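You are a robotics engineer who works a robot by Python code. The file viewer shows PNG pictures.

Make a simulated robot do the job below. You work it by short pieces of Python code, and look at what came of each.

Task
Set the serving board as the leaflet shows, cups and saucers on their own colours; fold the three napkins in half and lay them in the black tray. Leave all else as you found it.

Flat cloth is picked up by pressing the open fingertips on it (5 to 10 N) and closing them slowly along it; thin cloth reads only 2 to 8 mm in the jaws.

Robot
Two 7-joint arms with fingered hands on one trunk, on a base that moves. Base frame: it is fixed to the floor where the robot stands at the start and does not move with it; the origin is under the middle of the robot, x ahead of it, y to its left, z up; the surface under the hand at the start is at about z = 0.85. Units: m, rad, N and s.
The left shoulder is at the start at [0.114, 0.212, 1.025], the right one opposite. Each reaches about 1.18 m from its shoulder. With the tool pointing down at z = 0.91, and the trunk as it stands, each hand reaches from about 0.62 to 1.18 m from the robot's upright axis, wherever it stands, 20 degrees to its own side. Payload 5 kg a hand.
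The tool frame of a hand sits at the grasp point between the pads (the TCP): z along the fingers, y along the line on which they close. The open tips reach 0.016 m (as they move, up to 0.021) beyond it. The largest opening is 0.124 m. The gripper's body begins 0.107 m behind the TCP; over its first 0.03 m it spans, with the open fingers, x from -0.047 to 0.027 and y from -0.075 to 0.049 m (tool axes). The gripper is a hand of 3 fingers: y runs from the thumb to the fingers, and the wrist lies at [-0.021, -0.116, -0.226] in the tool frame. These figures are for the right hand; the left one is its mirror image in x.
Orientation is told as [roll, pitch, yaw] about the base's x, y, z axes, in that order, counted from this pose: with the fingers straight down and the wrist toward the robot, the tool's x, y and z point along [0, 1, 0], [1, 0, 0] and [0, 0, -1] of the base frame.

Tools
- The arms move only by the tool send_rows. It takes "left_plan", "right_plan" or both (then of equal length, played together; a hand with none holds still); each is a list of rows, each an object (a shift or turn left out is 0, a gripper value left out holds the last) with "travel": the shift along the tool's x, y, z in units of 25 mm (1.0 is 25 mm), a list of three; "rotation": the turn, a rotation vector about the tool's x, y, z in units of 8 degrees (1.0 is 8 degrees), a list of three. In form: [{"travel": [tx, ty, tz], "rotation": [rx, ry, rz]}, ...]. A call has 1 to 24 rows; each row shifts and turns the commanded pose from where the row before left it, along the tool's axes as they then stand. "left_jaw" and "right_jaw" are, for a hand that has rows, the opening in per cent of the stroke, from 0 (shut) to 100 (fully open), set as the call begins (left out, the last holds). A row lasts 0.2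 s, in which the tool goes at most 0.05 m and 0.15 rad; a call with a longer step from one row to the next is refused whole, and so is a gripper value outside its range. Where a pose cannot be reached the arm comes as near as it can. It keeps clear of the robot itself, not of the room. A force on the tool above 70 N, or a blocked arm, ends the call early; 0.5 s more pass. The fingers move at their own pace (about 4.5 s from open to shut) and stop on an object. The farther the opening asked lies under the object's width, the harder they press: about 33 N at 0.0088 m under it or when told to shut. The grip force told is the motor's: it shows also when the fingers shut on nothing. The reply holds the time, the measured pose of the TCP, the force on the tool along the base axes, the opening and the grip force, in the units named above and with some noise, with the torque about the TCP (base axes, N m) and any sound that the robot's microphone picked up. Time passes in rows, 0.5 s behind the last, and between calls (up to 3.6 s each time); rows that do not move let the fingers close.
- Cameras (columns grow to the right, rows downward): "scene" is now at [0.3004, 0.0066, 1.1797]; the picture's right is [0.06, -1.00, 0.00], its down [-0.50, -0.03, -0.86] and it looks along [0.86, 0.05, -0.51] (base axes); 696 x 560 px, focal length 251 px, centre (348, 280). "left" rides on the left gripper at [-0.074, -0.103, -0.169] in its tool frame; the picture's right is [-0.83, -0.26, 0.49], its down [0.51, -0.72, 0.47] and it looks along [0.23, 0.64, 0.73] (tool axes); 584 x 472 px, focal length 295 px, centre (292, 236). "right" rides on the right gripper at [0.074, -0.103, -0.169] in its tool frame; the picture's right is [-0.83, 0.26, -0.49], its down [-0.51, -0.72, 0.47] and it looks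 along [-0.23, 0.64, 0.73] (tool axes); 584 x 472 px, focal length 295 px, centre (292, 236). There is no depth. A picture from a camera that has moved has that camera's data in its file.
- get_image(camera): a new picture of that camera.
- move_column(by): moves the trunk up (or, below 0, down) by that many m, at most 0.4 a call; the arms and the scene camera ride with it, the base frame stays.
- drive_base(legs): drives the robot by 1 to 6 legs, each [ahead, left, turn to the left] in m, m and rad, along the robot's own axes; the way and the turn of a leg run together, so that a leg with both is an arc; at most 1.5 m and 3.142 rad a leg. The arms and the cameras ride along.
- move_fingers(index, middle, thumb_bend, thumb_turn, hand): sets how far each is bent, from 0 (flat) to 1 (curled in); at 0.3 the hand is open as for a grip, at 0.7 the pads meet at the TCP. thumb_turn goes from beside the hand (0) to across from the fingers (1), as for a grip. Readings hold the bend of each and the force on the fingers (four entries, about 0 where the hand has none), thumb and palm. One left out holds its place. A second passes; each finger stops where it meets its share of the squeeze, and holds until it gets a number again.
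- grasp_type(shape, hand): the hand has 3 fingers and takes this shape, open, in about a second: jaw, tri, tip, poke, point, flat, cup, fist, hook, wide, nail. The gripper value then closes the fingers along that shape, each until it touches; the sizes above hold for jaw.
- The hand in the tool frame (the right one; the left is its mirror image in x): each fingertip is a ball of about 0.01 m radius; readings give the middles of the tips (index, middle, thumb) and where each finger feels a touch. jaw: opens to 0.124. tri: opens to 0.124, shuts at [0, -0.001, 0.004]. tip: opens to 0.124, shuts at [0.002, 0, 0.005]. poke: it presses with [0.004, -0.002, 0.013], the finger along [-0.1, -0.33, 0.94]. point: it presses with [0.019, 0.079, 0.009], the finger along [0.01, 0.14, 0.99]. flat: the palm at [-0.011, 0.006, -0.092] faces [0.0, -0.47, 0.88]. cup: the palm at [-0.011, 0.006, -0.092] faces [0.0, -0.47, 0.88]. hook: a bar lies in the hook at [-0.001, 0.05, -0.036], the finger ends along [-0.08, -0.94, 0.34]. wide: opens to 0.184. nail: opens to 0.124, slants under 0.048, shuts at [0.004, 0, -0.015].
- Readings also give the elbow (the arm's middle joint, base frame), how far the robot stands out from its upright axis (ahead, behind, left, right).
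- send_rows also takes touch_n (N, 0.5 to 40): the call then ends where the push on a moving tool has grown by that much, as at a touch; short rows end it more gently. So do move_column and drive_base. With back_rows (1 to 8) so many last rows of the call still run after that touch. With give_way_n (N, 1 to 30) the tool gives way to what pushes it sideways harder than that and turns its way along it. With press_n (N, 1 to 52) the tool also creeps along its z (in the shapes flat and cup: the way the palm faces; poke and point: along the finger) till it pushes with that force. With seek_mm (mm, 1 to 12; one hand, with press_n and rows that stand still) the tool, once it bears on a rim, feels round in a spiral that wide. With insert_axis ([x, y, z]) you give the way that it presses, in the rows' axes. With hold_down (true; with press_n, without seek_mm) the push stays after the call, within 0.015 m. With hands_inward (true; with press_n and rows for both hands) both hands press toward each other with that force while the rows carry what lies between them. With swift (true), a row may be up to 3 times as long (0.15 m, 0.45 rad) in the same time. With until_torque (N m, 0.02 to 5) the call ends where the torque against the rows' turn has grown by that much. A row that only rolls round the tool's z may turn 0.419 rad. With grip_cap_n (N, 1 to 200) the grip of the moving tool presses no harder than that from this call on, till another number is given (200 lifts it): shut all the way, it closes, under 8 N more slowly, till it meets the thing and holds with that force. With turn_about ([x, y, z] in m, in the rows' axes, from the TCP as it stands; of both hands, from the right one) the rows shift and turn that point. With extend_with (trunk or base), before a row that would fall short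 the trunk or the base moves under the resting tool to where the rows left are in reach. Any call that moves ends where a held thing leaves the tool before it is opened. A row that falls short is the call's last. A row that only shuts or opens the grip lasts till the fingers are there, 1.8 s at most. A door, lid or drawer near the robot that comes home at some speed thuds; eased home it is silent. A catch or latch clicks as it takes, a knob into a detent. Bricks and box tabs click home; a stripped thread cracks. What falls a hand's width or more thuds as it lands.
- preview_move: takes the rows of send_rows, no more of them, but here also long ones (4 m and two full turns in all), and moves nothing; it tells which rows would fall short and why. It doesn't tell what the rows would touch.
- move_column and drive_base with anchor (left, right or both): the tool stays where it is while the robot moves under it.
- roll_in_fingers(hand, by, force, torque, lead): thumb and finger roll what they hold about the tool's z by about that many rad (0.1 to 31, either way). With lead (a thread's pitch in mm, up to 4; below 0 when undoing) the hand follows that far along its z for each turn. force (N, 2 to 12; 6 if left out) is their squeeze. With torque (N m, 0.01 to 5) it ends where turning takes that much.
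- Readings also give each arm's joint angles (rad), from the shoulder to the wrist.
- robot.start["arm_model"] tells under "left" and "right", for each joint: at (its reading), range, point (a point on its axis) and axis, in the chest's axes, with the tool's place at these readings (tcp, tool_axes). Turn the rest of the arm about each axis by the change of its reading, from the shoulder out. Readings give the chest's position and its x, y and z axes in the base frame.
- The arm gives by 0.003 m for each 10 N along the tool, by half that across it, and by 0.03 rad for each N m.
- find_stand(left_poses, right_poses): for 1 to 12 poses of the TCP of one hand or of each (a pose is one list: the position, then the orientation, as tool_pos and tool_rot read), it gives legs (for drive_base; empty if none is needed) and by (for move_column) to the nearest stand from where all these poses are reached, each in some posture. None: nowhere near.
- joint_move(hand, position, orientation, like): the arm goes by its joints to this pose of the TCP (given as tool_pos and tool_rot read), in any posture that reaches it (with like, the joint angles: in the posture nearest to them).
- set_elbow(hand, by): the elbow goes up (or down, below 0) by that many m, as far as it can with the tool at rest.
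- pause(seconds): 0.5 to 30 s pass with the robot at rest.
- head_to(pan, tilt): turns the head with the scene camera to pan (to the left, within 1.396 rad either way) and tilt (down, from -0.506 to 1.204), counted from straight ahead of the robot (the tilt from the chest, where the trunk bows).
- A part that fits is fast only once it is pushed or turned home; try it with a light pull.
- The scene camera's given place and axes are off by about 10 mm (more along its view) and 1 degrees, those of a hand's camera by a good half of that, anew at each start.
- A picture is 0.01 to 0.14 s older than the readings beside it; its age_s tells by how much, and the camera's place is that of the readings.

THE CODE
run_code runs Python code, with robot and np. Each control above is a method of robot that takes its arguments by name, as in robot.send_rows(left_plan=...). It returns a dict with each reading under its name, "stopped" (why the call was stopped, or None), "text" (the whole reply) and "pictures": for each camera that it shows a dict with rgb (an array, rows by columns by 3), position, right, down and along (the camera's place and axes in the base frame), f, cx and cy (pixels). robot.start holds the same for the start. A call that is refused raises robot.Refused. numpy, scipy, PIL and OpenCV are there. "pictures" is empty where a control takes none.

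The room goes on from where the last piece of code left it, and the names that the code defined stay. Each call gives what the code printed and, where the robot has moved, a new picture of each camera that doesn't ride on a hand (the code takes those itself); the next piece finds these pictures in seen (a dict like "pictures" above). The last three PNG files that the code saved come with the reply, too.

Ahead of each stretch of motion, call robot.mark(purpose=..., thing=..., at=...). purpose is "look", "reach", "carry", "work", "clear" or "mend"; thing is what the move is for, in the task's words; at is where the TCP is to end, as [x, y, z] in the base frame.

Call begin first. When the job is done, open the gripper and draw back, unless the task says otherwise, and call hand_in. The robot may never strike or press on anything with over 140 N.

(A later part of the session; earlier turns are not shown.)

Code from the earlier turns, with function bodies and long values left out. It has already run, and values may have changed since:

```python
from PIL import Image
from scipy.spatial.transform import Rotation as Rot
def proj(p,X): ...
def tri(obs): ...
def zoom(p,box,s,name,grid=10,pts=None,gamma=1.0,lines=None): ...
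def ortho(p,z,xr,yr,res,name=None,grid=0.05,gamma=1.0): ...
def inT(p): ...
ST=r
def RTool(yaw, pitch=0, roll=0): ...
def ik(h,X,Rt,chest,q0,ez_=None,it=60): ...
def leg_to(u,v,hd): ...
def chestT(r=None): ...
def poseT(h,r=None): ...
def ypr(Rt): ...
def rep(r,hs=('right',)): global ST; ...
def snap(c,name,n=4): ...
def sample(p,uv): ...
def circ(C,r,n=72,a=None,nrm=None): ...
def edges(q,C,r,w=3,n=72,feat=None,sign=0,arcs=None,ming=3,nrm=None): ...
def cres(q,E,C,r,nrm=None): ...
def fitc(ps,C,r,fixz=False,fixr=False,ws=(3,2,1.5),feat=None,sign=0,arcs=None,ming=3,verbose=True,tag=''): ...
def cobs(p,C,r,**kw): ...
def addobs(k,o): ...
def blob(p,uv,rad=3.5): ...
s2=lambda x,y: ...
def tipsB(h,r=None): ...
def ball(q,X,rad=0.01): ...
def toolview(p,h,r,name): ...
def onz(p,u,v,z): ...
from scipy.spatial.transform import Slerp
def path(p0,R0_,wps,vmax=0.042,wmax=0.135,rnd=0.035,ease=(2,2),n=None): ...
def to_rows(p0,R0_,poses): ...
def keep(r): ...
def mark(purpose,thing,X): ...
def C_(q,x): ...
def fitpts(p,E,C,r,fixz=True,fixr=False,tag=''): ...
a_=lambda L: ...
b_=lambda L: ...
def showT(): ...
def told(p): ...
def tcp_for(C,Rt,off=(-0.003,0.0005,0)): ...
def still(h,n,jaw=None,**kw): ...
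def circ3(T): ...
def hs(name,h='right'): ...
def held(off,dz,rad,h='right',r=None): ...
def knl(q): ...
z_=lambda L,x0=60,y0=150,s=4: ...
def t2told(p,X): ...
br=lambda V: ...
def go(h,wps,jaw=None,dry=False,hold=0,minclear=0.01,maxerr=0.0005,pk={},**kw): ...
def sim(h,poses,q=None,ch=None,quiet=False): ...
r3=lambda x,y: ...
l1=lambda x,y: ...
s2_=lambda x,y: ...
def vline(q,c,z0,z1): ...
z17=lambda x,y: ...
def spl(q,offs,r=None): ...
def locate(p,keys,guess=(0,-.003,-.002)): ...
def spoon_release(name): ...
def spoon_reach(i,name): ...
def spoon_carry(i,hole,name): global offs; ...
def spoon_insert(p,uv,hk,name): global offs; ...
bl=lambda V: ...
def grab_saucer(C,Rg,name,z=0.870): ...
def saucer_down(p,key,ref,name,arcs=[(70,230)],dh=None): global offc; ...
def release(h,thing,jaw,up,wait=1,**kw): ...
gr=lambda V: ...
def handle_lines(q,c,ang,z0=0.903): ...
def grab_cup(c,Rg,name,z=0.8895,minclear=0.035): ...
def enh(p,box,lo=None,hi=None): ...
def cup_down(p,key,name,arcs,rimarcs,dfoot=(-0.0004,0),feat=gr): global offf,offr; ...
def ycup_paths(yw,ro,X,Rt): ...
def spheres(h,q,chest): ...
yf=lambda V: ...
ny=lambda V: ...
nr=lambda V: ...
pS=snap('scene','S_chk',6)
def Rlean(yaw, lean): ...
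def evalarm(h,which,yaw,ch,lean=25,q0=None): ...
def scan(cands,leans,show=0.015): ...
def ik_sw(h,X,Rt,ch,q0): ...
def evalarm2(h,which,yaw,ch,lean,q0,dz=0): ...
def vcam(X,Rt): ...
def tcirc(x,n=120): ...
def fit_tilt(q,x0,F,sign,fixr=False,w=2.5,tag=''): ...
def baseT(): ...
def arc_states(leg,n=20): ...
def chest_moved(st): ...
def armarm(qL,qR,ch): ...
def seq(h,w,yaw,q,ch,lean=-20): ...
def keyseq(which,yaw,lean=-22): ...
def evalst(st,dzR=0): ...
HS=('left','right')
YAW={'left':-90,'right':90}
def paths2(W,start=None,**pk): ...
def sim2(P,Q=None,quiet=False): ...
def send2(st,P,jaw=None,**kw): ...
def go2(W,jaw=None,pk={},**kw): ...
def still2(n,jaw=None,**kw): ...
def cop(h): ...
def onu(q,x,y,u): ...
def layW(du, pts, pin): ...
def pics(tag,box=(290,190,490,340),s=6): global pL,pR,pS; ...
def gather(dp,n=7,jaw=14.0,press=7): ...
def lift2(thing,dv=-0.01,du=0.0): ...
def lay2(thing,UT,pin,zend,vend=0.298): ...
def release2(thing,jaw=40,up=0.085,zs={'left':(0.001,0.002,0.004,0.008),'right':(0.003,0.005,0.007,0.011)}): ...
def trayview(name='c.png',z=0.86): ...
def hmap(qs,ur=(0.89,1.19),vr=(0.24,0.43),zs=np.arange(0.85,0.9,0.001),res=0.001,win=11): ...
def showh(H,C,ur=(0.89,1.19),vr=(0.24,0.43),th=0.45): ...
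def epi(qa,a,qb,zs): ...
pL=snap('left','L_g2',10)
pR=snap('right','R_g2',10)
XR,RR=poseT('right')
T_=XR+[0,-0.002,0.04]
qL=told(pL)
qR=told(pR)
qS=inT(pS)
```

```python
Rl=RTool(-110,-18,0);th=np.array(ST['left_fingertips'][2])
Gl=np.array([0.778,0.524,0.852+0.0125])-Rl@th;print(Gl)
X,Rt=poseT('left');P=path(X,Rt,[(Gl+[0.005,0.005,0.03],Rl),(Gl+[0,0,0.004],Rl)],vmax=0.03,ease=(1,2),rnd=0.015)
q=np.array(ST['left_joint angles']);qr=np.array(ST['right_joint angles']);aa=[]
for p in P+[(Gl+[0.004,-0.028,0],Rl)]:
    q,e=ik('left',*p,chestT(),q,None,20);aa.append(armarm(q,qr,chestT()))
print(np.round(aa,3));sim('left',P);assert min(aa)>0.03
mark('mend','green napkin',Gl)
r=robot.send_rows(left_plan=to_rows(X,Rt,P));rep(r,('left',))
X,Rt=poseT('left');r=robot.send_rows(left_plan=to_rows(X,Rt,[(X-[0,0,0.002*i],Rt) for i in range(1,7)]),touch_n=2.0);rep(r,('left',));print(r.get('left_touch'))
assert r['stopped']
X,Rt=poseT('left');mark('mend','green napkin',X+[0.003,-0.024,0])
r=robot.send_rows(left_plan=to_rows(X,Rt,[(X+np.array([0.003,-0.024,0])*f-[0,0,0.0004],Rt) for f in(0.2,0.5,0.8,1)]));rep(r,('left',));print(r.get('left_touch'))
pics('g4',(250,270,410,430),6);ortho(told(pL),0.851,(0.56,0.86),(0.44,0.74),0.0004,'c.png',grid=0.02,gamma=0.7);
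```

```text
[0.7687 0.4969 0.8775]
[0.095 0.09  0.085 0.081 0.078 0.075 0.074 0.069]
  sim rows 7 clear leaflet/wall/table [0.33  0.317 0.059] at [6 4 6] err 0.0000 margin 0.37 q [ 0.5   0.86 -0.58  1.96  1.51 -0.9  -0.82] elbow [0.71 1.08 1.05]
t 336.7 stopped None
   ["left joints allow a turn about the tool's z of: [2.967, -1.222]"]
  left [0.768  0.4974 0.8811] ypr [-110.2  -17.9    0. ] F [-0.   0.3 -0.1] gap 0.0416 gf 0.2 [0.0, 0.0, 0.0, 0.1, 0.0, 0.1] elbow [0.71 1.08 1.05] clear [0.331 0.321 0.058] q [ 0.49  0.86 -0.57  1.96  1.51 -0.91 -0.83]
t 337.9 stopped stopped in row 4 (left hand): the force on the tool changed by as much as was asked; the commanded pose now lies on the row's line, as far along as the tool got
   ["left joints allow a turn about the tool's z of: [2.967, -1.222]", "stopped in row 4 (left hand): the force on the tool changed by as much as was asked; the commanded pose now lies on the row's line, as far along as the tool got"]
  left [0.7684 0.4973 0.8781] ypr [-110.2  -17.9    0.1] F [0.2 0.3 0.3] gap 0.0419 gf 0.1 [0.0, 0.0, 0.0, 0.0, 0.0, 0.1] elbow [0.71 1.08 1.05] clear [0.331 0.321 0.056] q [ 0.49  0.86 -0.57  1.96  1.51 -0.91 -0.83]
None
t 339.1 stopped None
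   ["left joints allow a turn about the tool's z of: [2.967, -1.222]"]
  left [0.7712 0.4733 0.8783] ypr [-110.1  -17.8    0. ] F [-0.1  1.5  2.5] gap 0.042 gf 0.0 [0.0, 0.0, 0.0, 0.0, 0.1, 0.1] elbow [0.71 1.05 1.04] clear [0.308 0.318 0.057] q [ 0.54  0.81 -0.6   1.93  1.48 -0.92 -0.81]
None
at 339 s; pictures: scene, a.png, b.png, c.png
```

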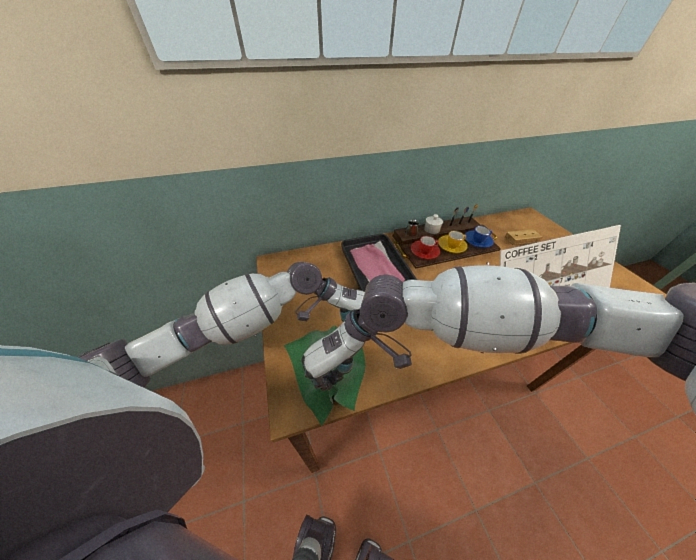

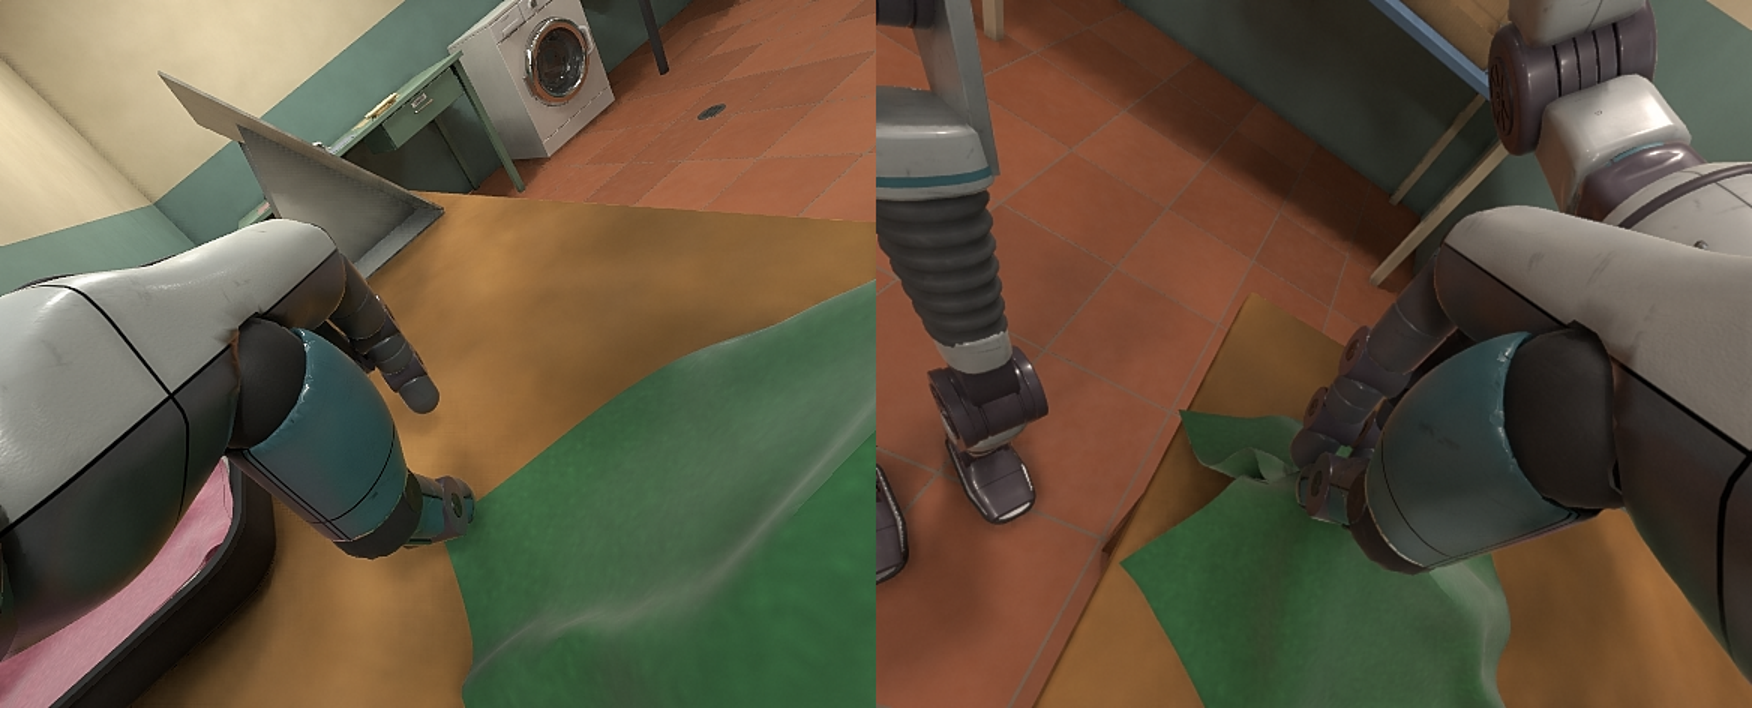

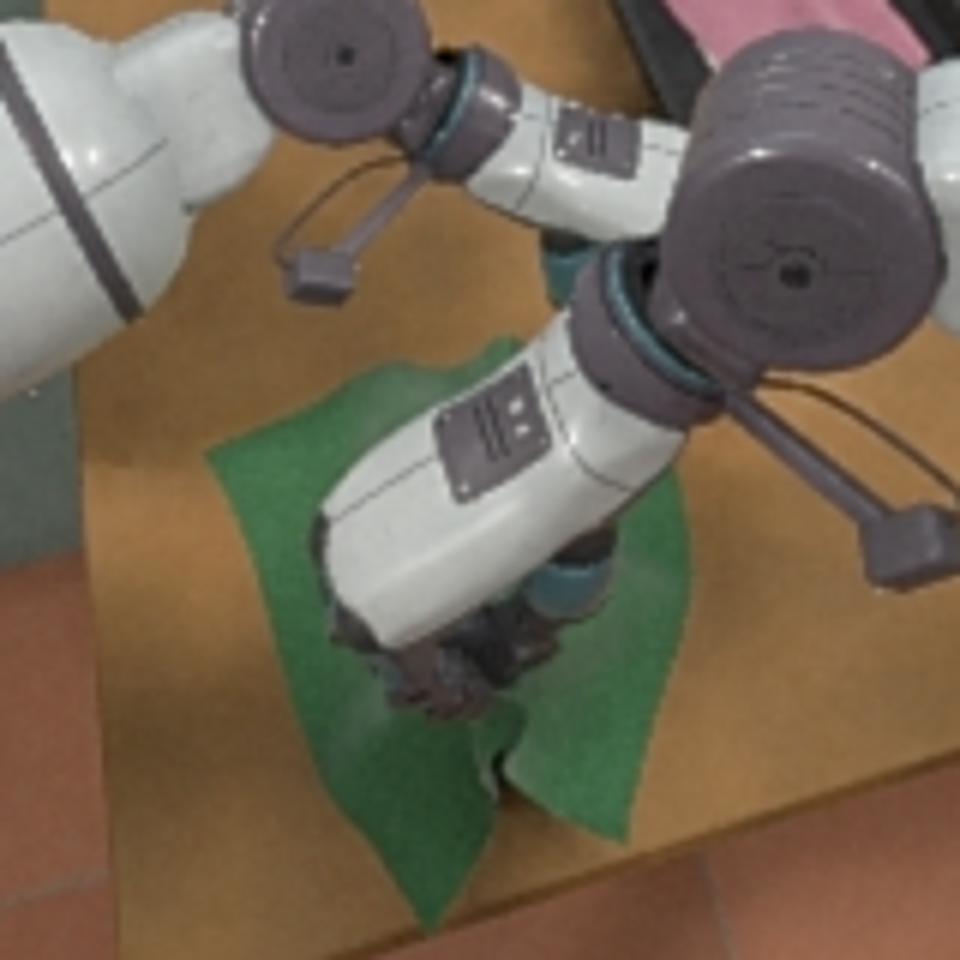

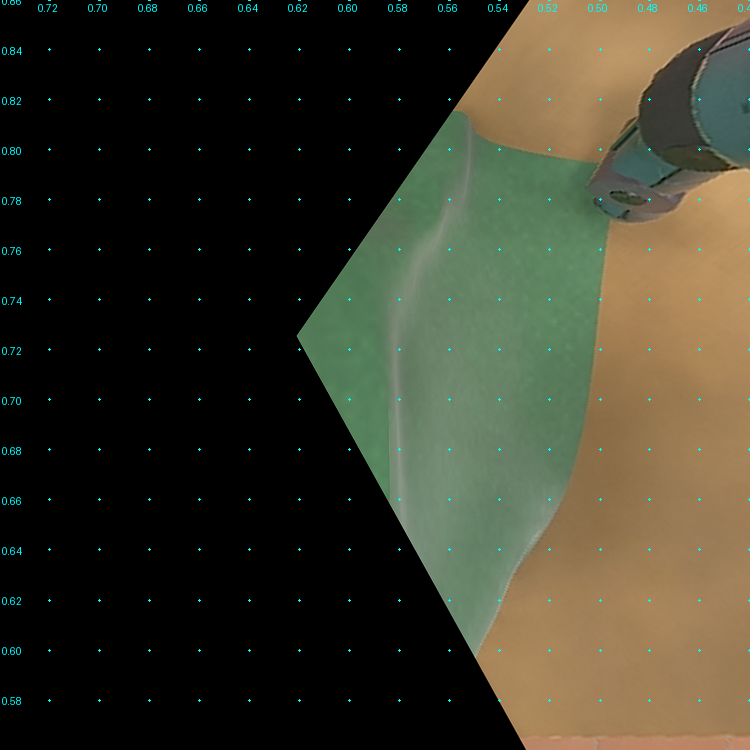

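```python
X,Rt=poseT('left');mark('mend','green napkin',X+[0.002,-0.016,0])
P=[(X+np.array([0.002,-0.016,0])*f-[0,0,0.0012],Rt) for f in(0.25,0.6,1)]
Rl=RTool(-97,-0.6,0);T_=np.array([0.785,0.575,0.915])
P+=path(*P[-1],[(P[-1][0]+[0,0,0.025],Rt),(T_,Rl)],vmax=0.025,ease=(2,1),rnd=0.015)
q=np.array(ST['left_joint angles']);aa=[]
for p in P:
    q,e=ik('left',*p,chestT(),q,None,20);aa.append(armarm(q,qr,chestT()))
print(np.round(aa,3));assert min(aa)>0.03
r=robot.send_rows(left_plan=to_rows(X,Rt,P));rep(r,('left',))
pics('g5',(250,270,410,430),6);ortho(told(pL),0.851,(0.56,0.86),(0.44,0.74),0.0004,'c.png',grid=0.02,gamma=0.7);zoom(pR,(340,320,500,472),6,'b.png',grid=10,gamma=0.6)
```

```text
[0.069 0.068 0.068 0.066 0.064 0.06  0.058 0.058 0.06  0.064 0.066]
t 341.7 stopped None
   ["left joints allow a turn about the tool's z of: [3.316, -1.222]"]
  left [0.7847 0.5747 0.9148] ypr [-96.9  -1.    0.2] F [ 0.2  0.3 -0.2] gap 0.0407 gf 0.0 [0.1, 0.1, 0.0, 0.1, 0.0, 0.0] elbow [0.73 1.12 1.11] clear [0.382 0.346 0.11 ] q [ 0.52  1.02 -0.57  2.16  1.2  -1.04 -0.31]
at 342 s; pictures: scene, a.png, c.png, b.png
```

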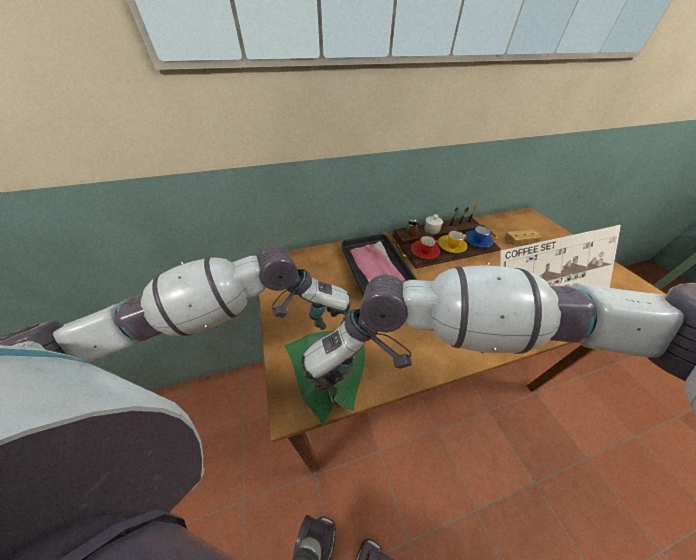

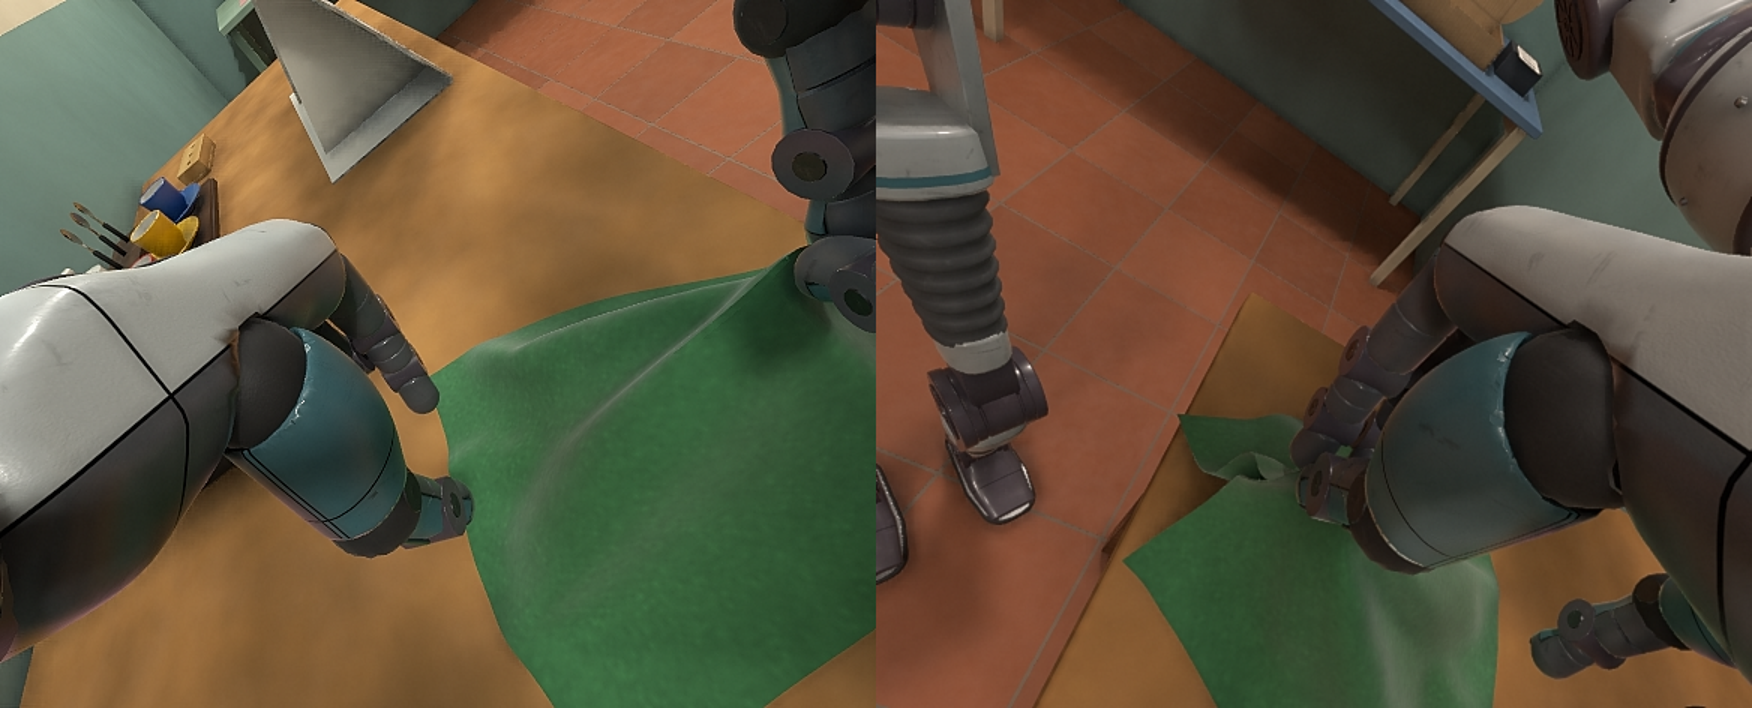

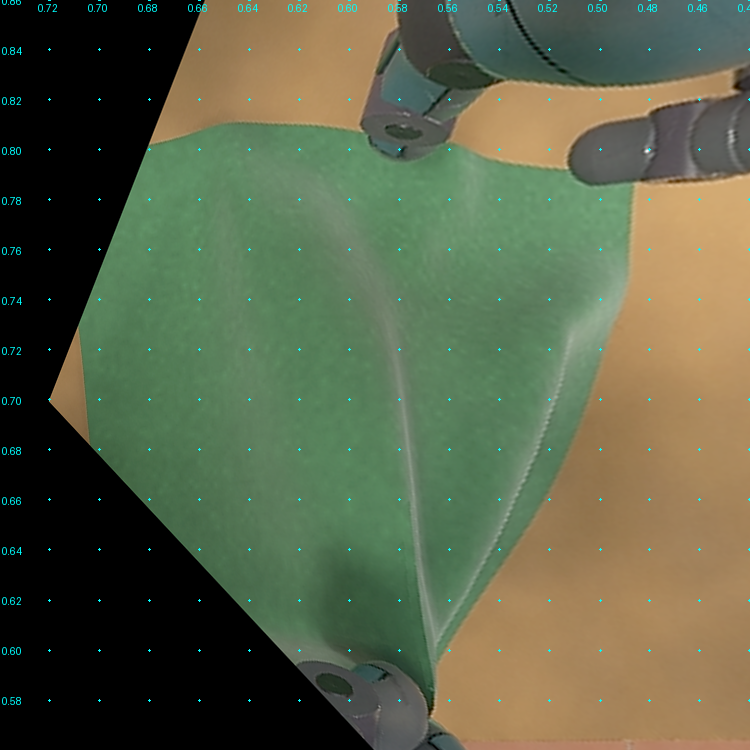

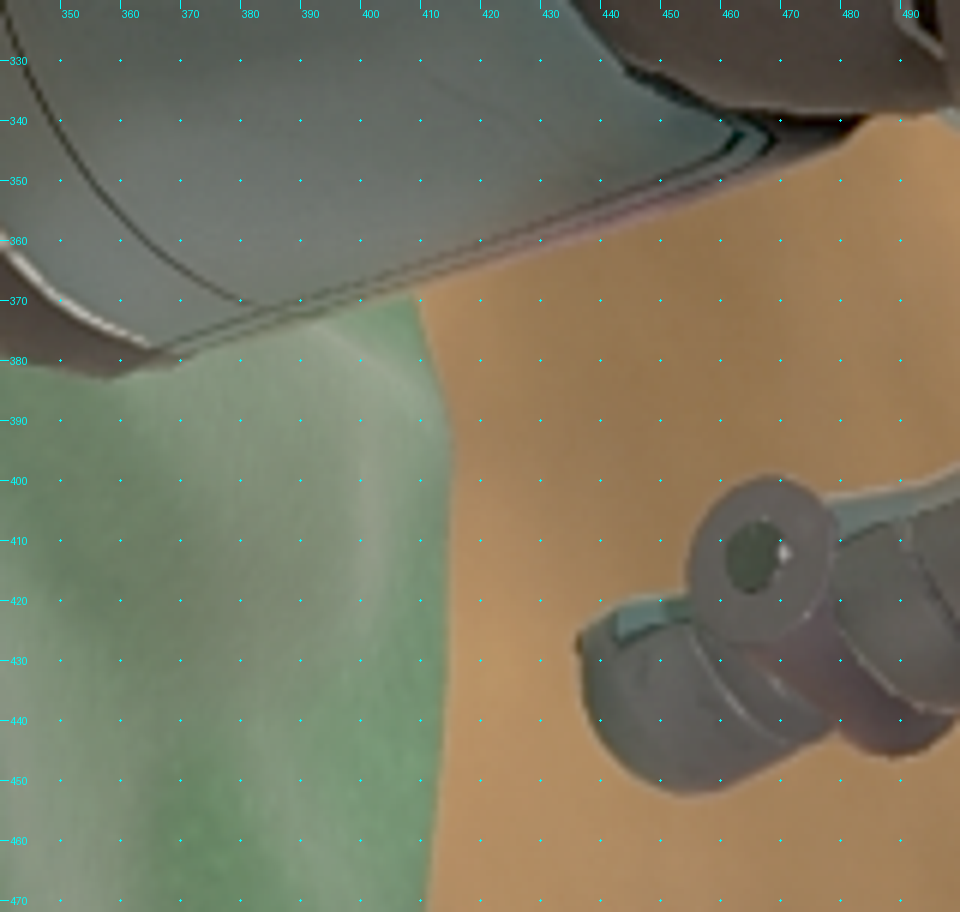

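```python
Gl=np.array([0.780,0.604,0.8715]);Rl=RTool(-93,-0.8,0);mark('mend','green napkin',Gl)
r=robot.grasp_type(shape='jaw',hand='left');rep(r,('left',))
X,Rt=poseT('left');P=path(X,Rt,[(np.r_[Gl[:2],0.90],Rl)],n=10,ease=(1,1));P+=path(*P[-1],[(Gl,Rl)],n=4,ease=(1,1))
q=np.array(ST['left_joint angles']);aa=[]
for p in P:
    q,e=ik('left',*p,chestT(),q,None,20);aa.append(armarm(q,qr,chestT()))
print(np.round(min(aa),3));assert min(aa)>0.03
r=robot.send_rows(left_plan=to_rows(X,Rt,P),left_jaw=34.0);rep(r,('left',));print(r['left_fingertips'])
r=still('left',2,press_n=6);cop('left');print(ST.get('left_touch'))
pics('g6',(250,270,410,430),6);ortho(told(pL),0.851,(0.56,0.86),(0.44,0.74),0.0004,'c.png',grid=0.02,gamma=0.7);zoom(pR,(340,320,500,472),6,'b.png',grid=10,gamma=0.6)
```

```text
t 342.6 stopped None
  left [0.7849 0.5745 0.9146] ypr [-97.   -1.    0.2] F [0.2 0.2 0.1] gap 0.1121 gf 0.1 [0.0, 0.1, 0.0, 0.0, 0.0, 0.0] elbow [0.73 1.12 1.11] clear [0.382 0.346 0.11 ] q [ 0.52  1.02 -0.57  2.16  1.2  -1.04 -0.31]
0.054
t 345.8 stopped None
   ["left joints allow a turn about the tool's z of: [3.316, -1.222]"]
  left [0.7803 0.605  0.8714] ypr [-93.1  -0.4  -0.1] F [0.3 0.3 0.5] gap 0.0428 gf 0.0 [0.1, 0.0, 0.0, 0.0, 0.1, 0.0] elbow [0.71 1.15 1.12] clear [0.415 0.357 0.068] q [ 0.4   1.06 -0.56  2.15  1.13 -0.94 -0.27]
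[[-0.0079, 0.0313, 0.0053], [0.0147, 0.0302, 0.0051], [0.0, -0.0322, 0.0037]]
t 346.7 stopped None
   ["left joints allow a turn about the tool's z of: [3.316, -1.222]"]
  left [0.7803 0.6045 0.8683] ypr [-93.1  -0.5  -0.1] F [0.1 0.6 3.4] gap 0.0428 gf 0.0 [1.3, 0.0, 0.1, 0.1, 0.1, 0.0] elbow [0.71 1.15 1.11] clear [0.416 0.358 0.064] q [ 0.4   1.06 -0.56  2.15  1.13 -0.93 -0.28]
  tips [[-0.0078, 0.0305, 0.0053], [0.0147, 0.0302, 0.0051], [0.0, -0.0322, 0.0037]]
left F tool [ 0.1 -0.6 -3.4] T [-0.132 -0.069  0.02 ] centre of pressure x,y -0.02 0.041
[[-0.0148, 0.0331, 0.0152], None, None]
at 347 s; pictures: scene, a.png, c.png, b.png
```

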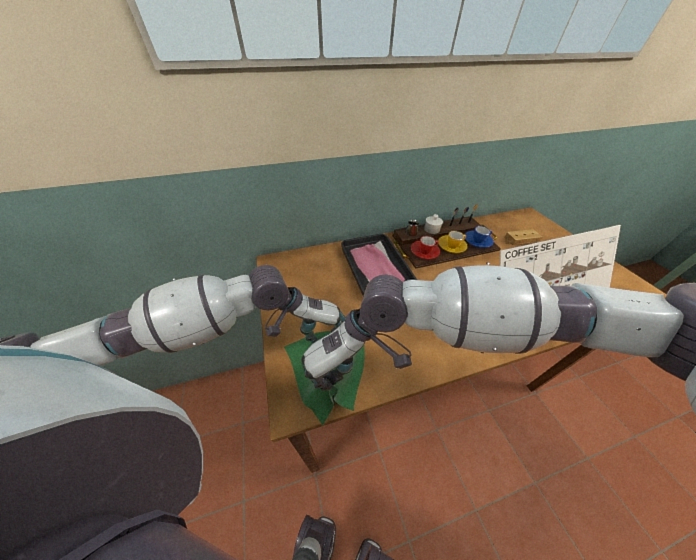

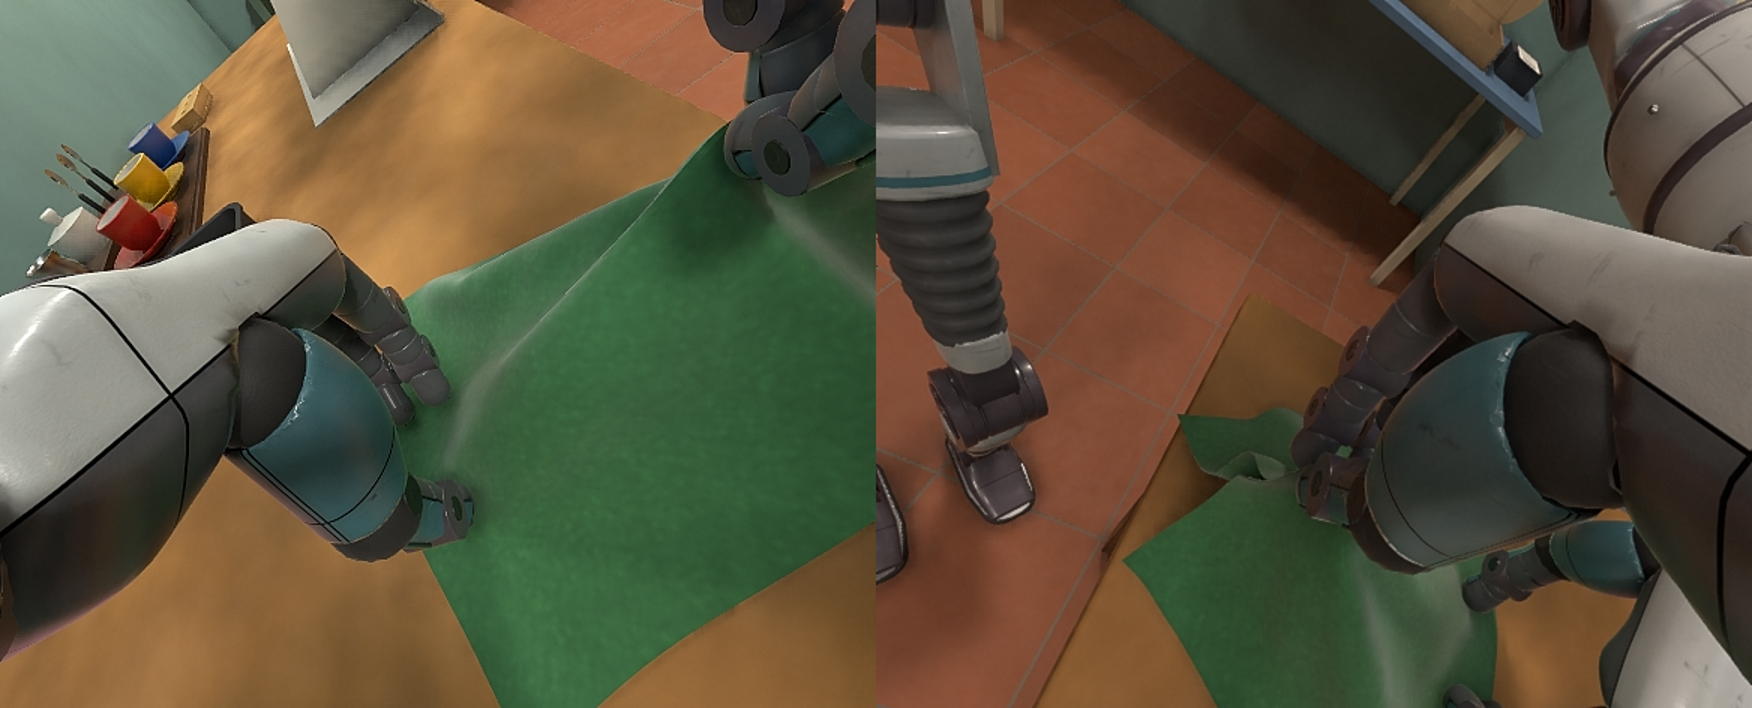

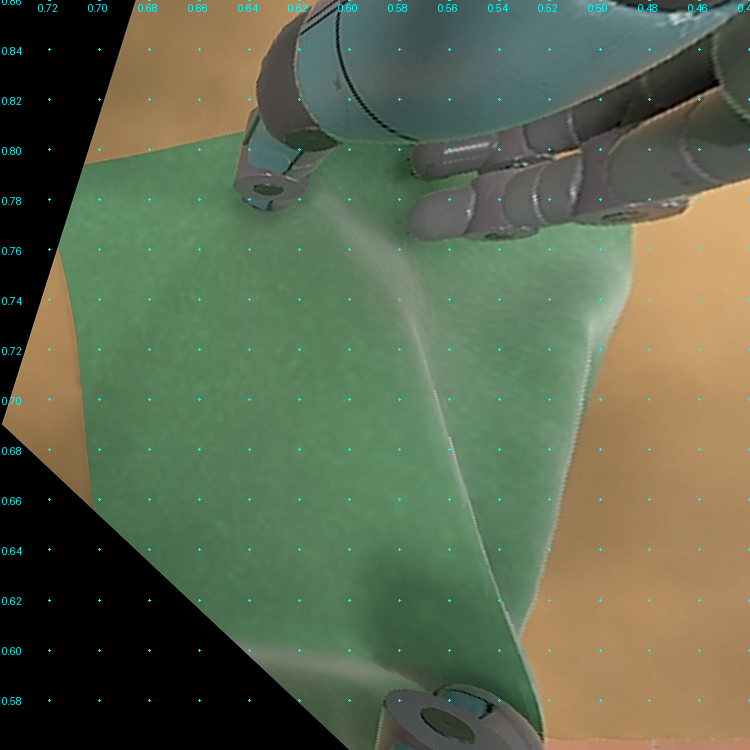

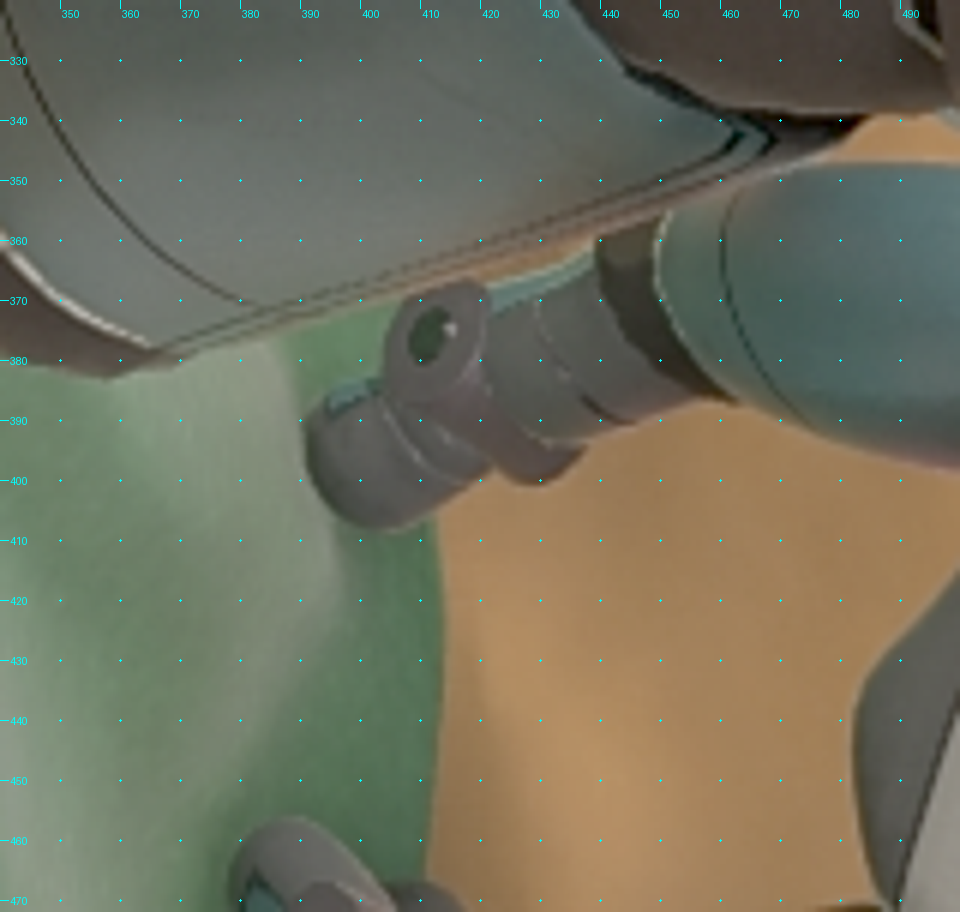

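```python
X,Rt=poseT('left');mark('mend','green napkin',X)
r=robot.send_rows(left_plan=to_rows(X,RTool(-93,0,0),[(X,RTool(-93,-0.6,0))])+[{}]*2,press_n=7);rep(r,('left',));cop('left')
r=still('left',5,jaw=15,press_n=7);cop('left');print(ST.get('left_touch'))
pics('g7',(250,270,410,430),6);zoom(pR,(340,320,500,472),6,'b.png',grid=10,gamma=0.6);zoom(pL,(220,200,420,400),5,'c.png',grid=20,gamma=0.7)
```

```text
t 347.6 stopped None
   ["left joints allow a turn about the tool's z of: [3.316, -1.222]"]
  left [0.7804 0.6043 0.8688] ypr [-93.1  -0.7  -0.1] F [0.4 1.6 9. ] gap 0.0405 gf 0.3 [0.1, 0.0, 0.0, 0.1, 8.7, 0.0] elbow [0.71 1.15 1.11] clear [0.416 0.358 0.064] q [ 0.39  1.06 -0.56  2.15  1.13 -0.93 -0.28]
left F tool [ 0.3 -1.5 -9. ] T [ 0.206 -0.104  0.028] centre of pressure x,y -0.012 -0.02
t 349.9 stopped None
   ["left joints allow a turn about the tool's z of: [3.316, -1.222]"]
  left [0.7801 0.6039 0.8673] ypr [-93.1  -1.1  -0.1] F [ 0.4 -0.8  8.6] gap 0.0126 gf 1.0 [0.0, 0.0, 0.0, 0.1, 4.2, 0.0] elbow [0.71 1.15 1.11] clear [0.415 0.358 0.063] q [ 0.39  1.06 -0.56  2.15  1.13 -0.92 -0.28]
  tips [[-0.0081, 0.0111, 0.0032], [0.0148, 0.0143, 0.0042], [-0.0012, -0.0111, 0.0023]]
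left F tool [ 0.4  0.9 -8.6] T [ 0.022 -0.088  0.028] centre of pressure x,y -0.011 -0.004
[None, None, [-0.0059, -0.0163, 0.0147]]
at 350 s; pictures: scene, a.png, b.png, c.png
```

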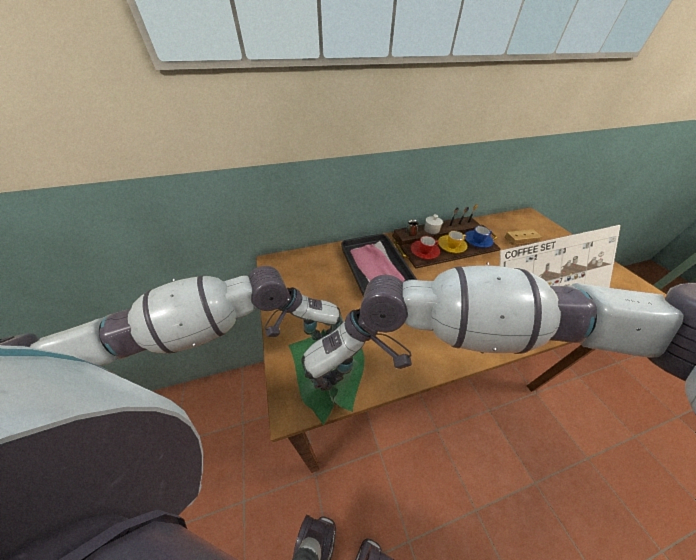

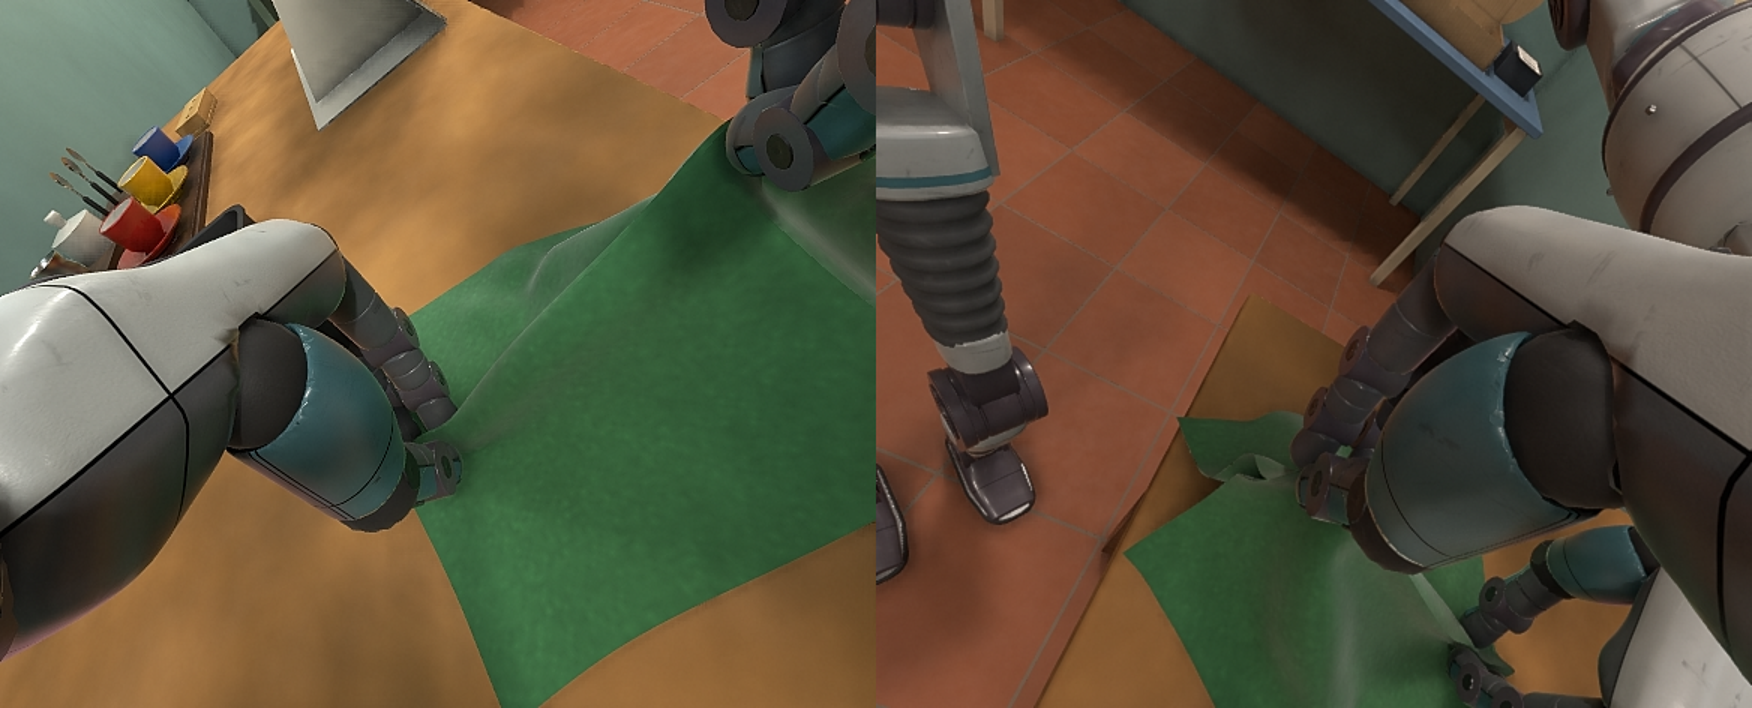

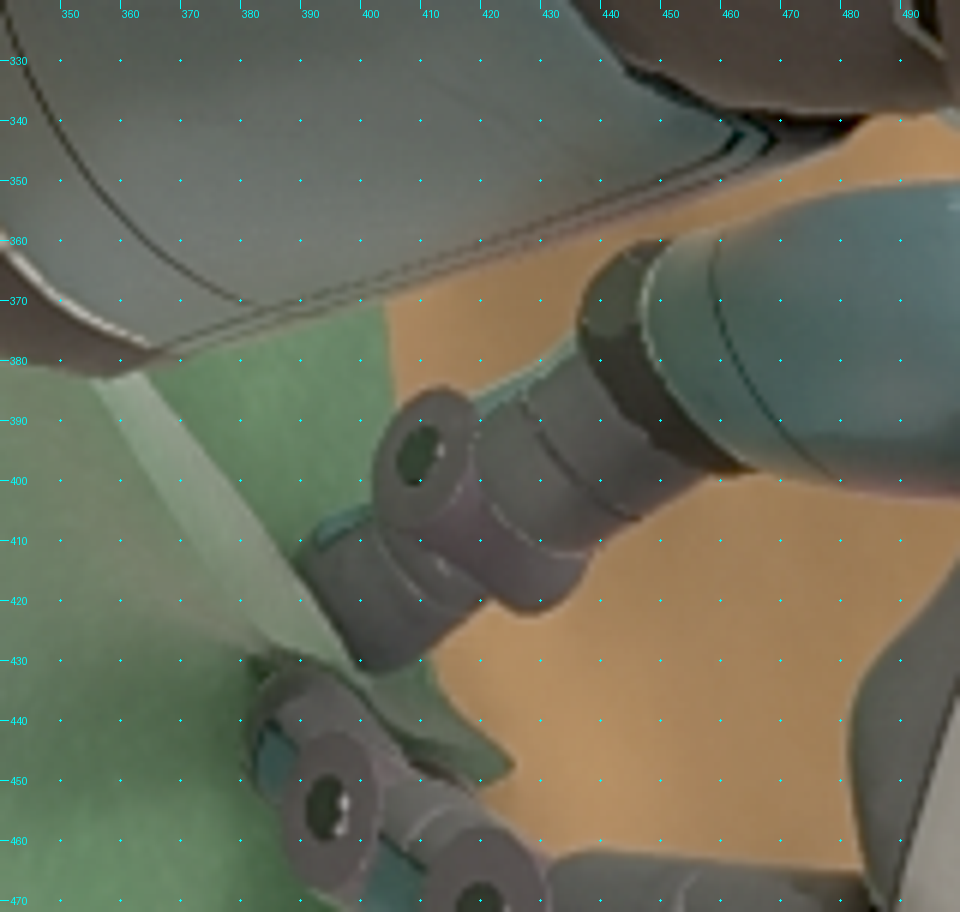

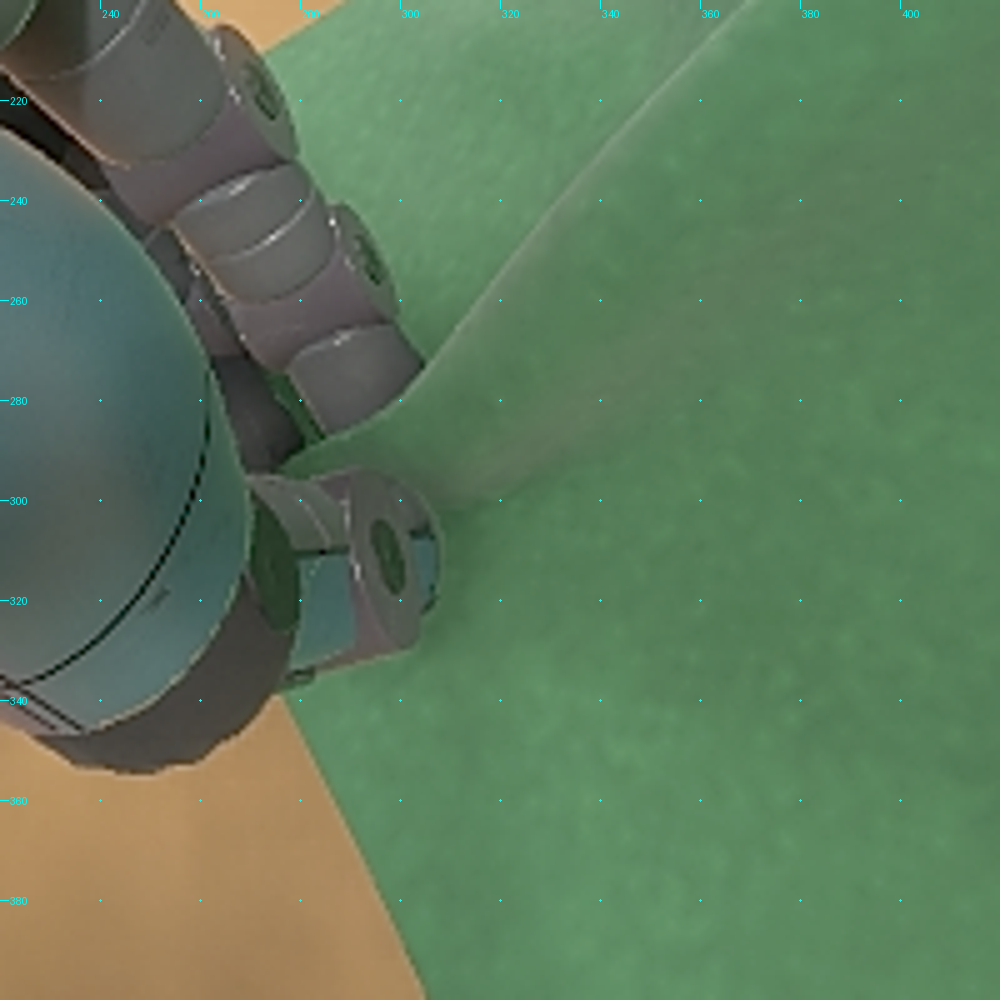

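```python
mark('work','green napkin',poseT('left')[0])
r=still('left',3,jaw=0,press_n=4,grip_cap_n=22)
st={h:poseT(h) for h in HS};XL,RL=st['left'];XR,RR=st['right']
d0=XL-XR-[0,0,0.005];D=np.linalg.norm(d0)-0.001;print(d0,D)
TR=np.array([0.632,0.61,1.017]);TLz=1.022
w=np.array([0.25,0.5,0.75,1,1,1,1,1,1,0.7,0.35]);f=np.cumsum(w)/w.sum();P={'left':[],'right':[]}
for s in f:
    zl=XL[2]+(TLz-XL[2])*s;g=s*s*(3-2*s)
    dz=d0[2]*(1-np.clip(s*1.35,0,1))**1.3;dv=d0[1]*(1-g)
    xr=np.r_[XR[:2]+(TR[:2]-XR[:2])*g,max(XR[2],zl-0.005-dz)];dz=zl-0.005-xr[2]
    xl=xr+[np.sqrt(D*D-dz*dz-dv*dv),dv,dz+0.005]
    for h,x,R_ in(('left',xl,RL),('right',xr,RR)):
        P[h].append((x,Slerp([0,1],Rot.from_matrix([R_,RTool(YAW[h])]))([g]).as_matrix()[0]))
print(np.array([np.r_[a[0],b[0]] for a,b in zip(P['left'],P['right'])]).round(3))
mark('work','green napkin',TR);r=send2(st,P)
for h in HS:print(ST[h+'_fingertips'])
pics('g8',(250,250,410,410),6)
```

```text
t 351.4 stopped None
   ["left joints allow a turn about the tool's z of: [3.316, -1.222]"]
  left [0.7796 0.6043 0.8683] ypr [-93.1  -1.2  -0.1] F [ 2.3 -0.5  4.4] gap 0.0027 gf 22.2 [0.0, 0.0, 0.0, 0.0, 0.1, 0.1] elbow [0.7  1.15 1.11] clear [0.416 0.358 0.063] q [ 0.39  1.06 -0.56  2.15  1.13 -0.92 -0.28]
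  tips [[-0.0083, 0.0074, 0.0042], [0.0167, 0.0069, 0.0031], [0.0004, -0.0087, 0.0018]]
[ 0.163  -0.0203 -0.0785] 0.18103796307364015
[[0.78  0.604 0.873 0.617 0.625 0.942]
 [0.784 0.604 0.882 0.617 0.624 0.943]
 [0.789 0.605 0.895 0.618 0.623 0.946]
 [0.795 0.605 0.913 0.62  0.622 0.949]
 [0.801 0.606 0.931 0.622 0.619 0.954]
 [0.805 0.607 0.949 0.625 0.617 0.96 ]
 [0.808 0.608 0.967 0.628 0.614 0.968]
 [0.811 0.609 0.985 0.63  0.612 0.98 ]
 [0.812 0.61  1.003 0.631 0.611 0.998]
 [0.813 0.61  1.016 0.632 0.61  1.011]
 [0.813 0.61  1.022 0.632 0.61  1.017]]
  sim2 rows 11 L [0.412 0.331 0.068] R [0.212 0.517 0.138] arm-arm 0.056 err 0.0000 margin 0.27 q4 [2.25, 2.12] elbows z [1.17, 1.28]
t 354.5 stopped None
   ["left joints allow a turn about the tool's z of: [3.316, -1.222]", "right joints allow a turn about the tool's z of: [2.967, -2.094]"]
  left [0.8133 0.6104 1.0202] ypr [-90.    0.2   0. ] F [0.3 0.4 0. ] gap 0.0 gf 22.2 [0.0, 0.0, 0.0, 0.0, 0.1, 0.0] elbow [0.74 1.15 1.17] clear [0.412 0.331 0.216] q [ 0.58  1.16 -0.45  2.25  1.32 -1.12 -0.14]
  right [0.6325 0.61   1.017 ] ypr [90.  -0.1 -0.2] F [ 0.1 -0.6 -0.2] gap 0.0 gf 32.5 [0.0, 0.1, 0.0, 0.0, 0.0, 0.1] elbow [0.41 0.12 1.28] clear [0.223 0.518 0.213] q [ 1.63  0.44 -1.67  2.13  1.72 -0.96 -0.63]
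[[-0.0081, 0.0069, 0.0055], [0.0148, 0.005, 0.003], [0.0004, -0.0087, 0.0018]]
[[0.0093, 0.0049, 0.0054], [-0.0161, 0.0019, 0.0029], [-0.0005, -0.0078, 0.0042]]
at 355 s; pictures: scene, a.png, b.png
```

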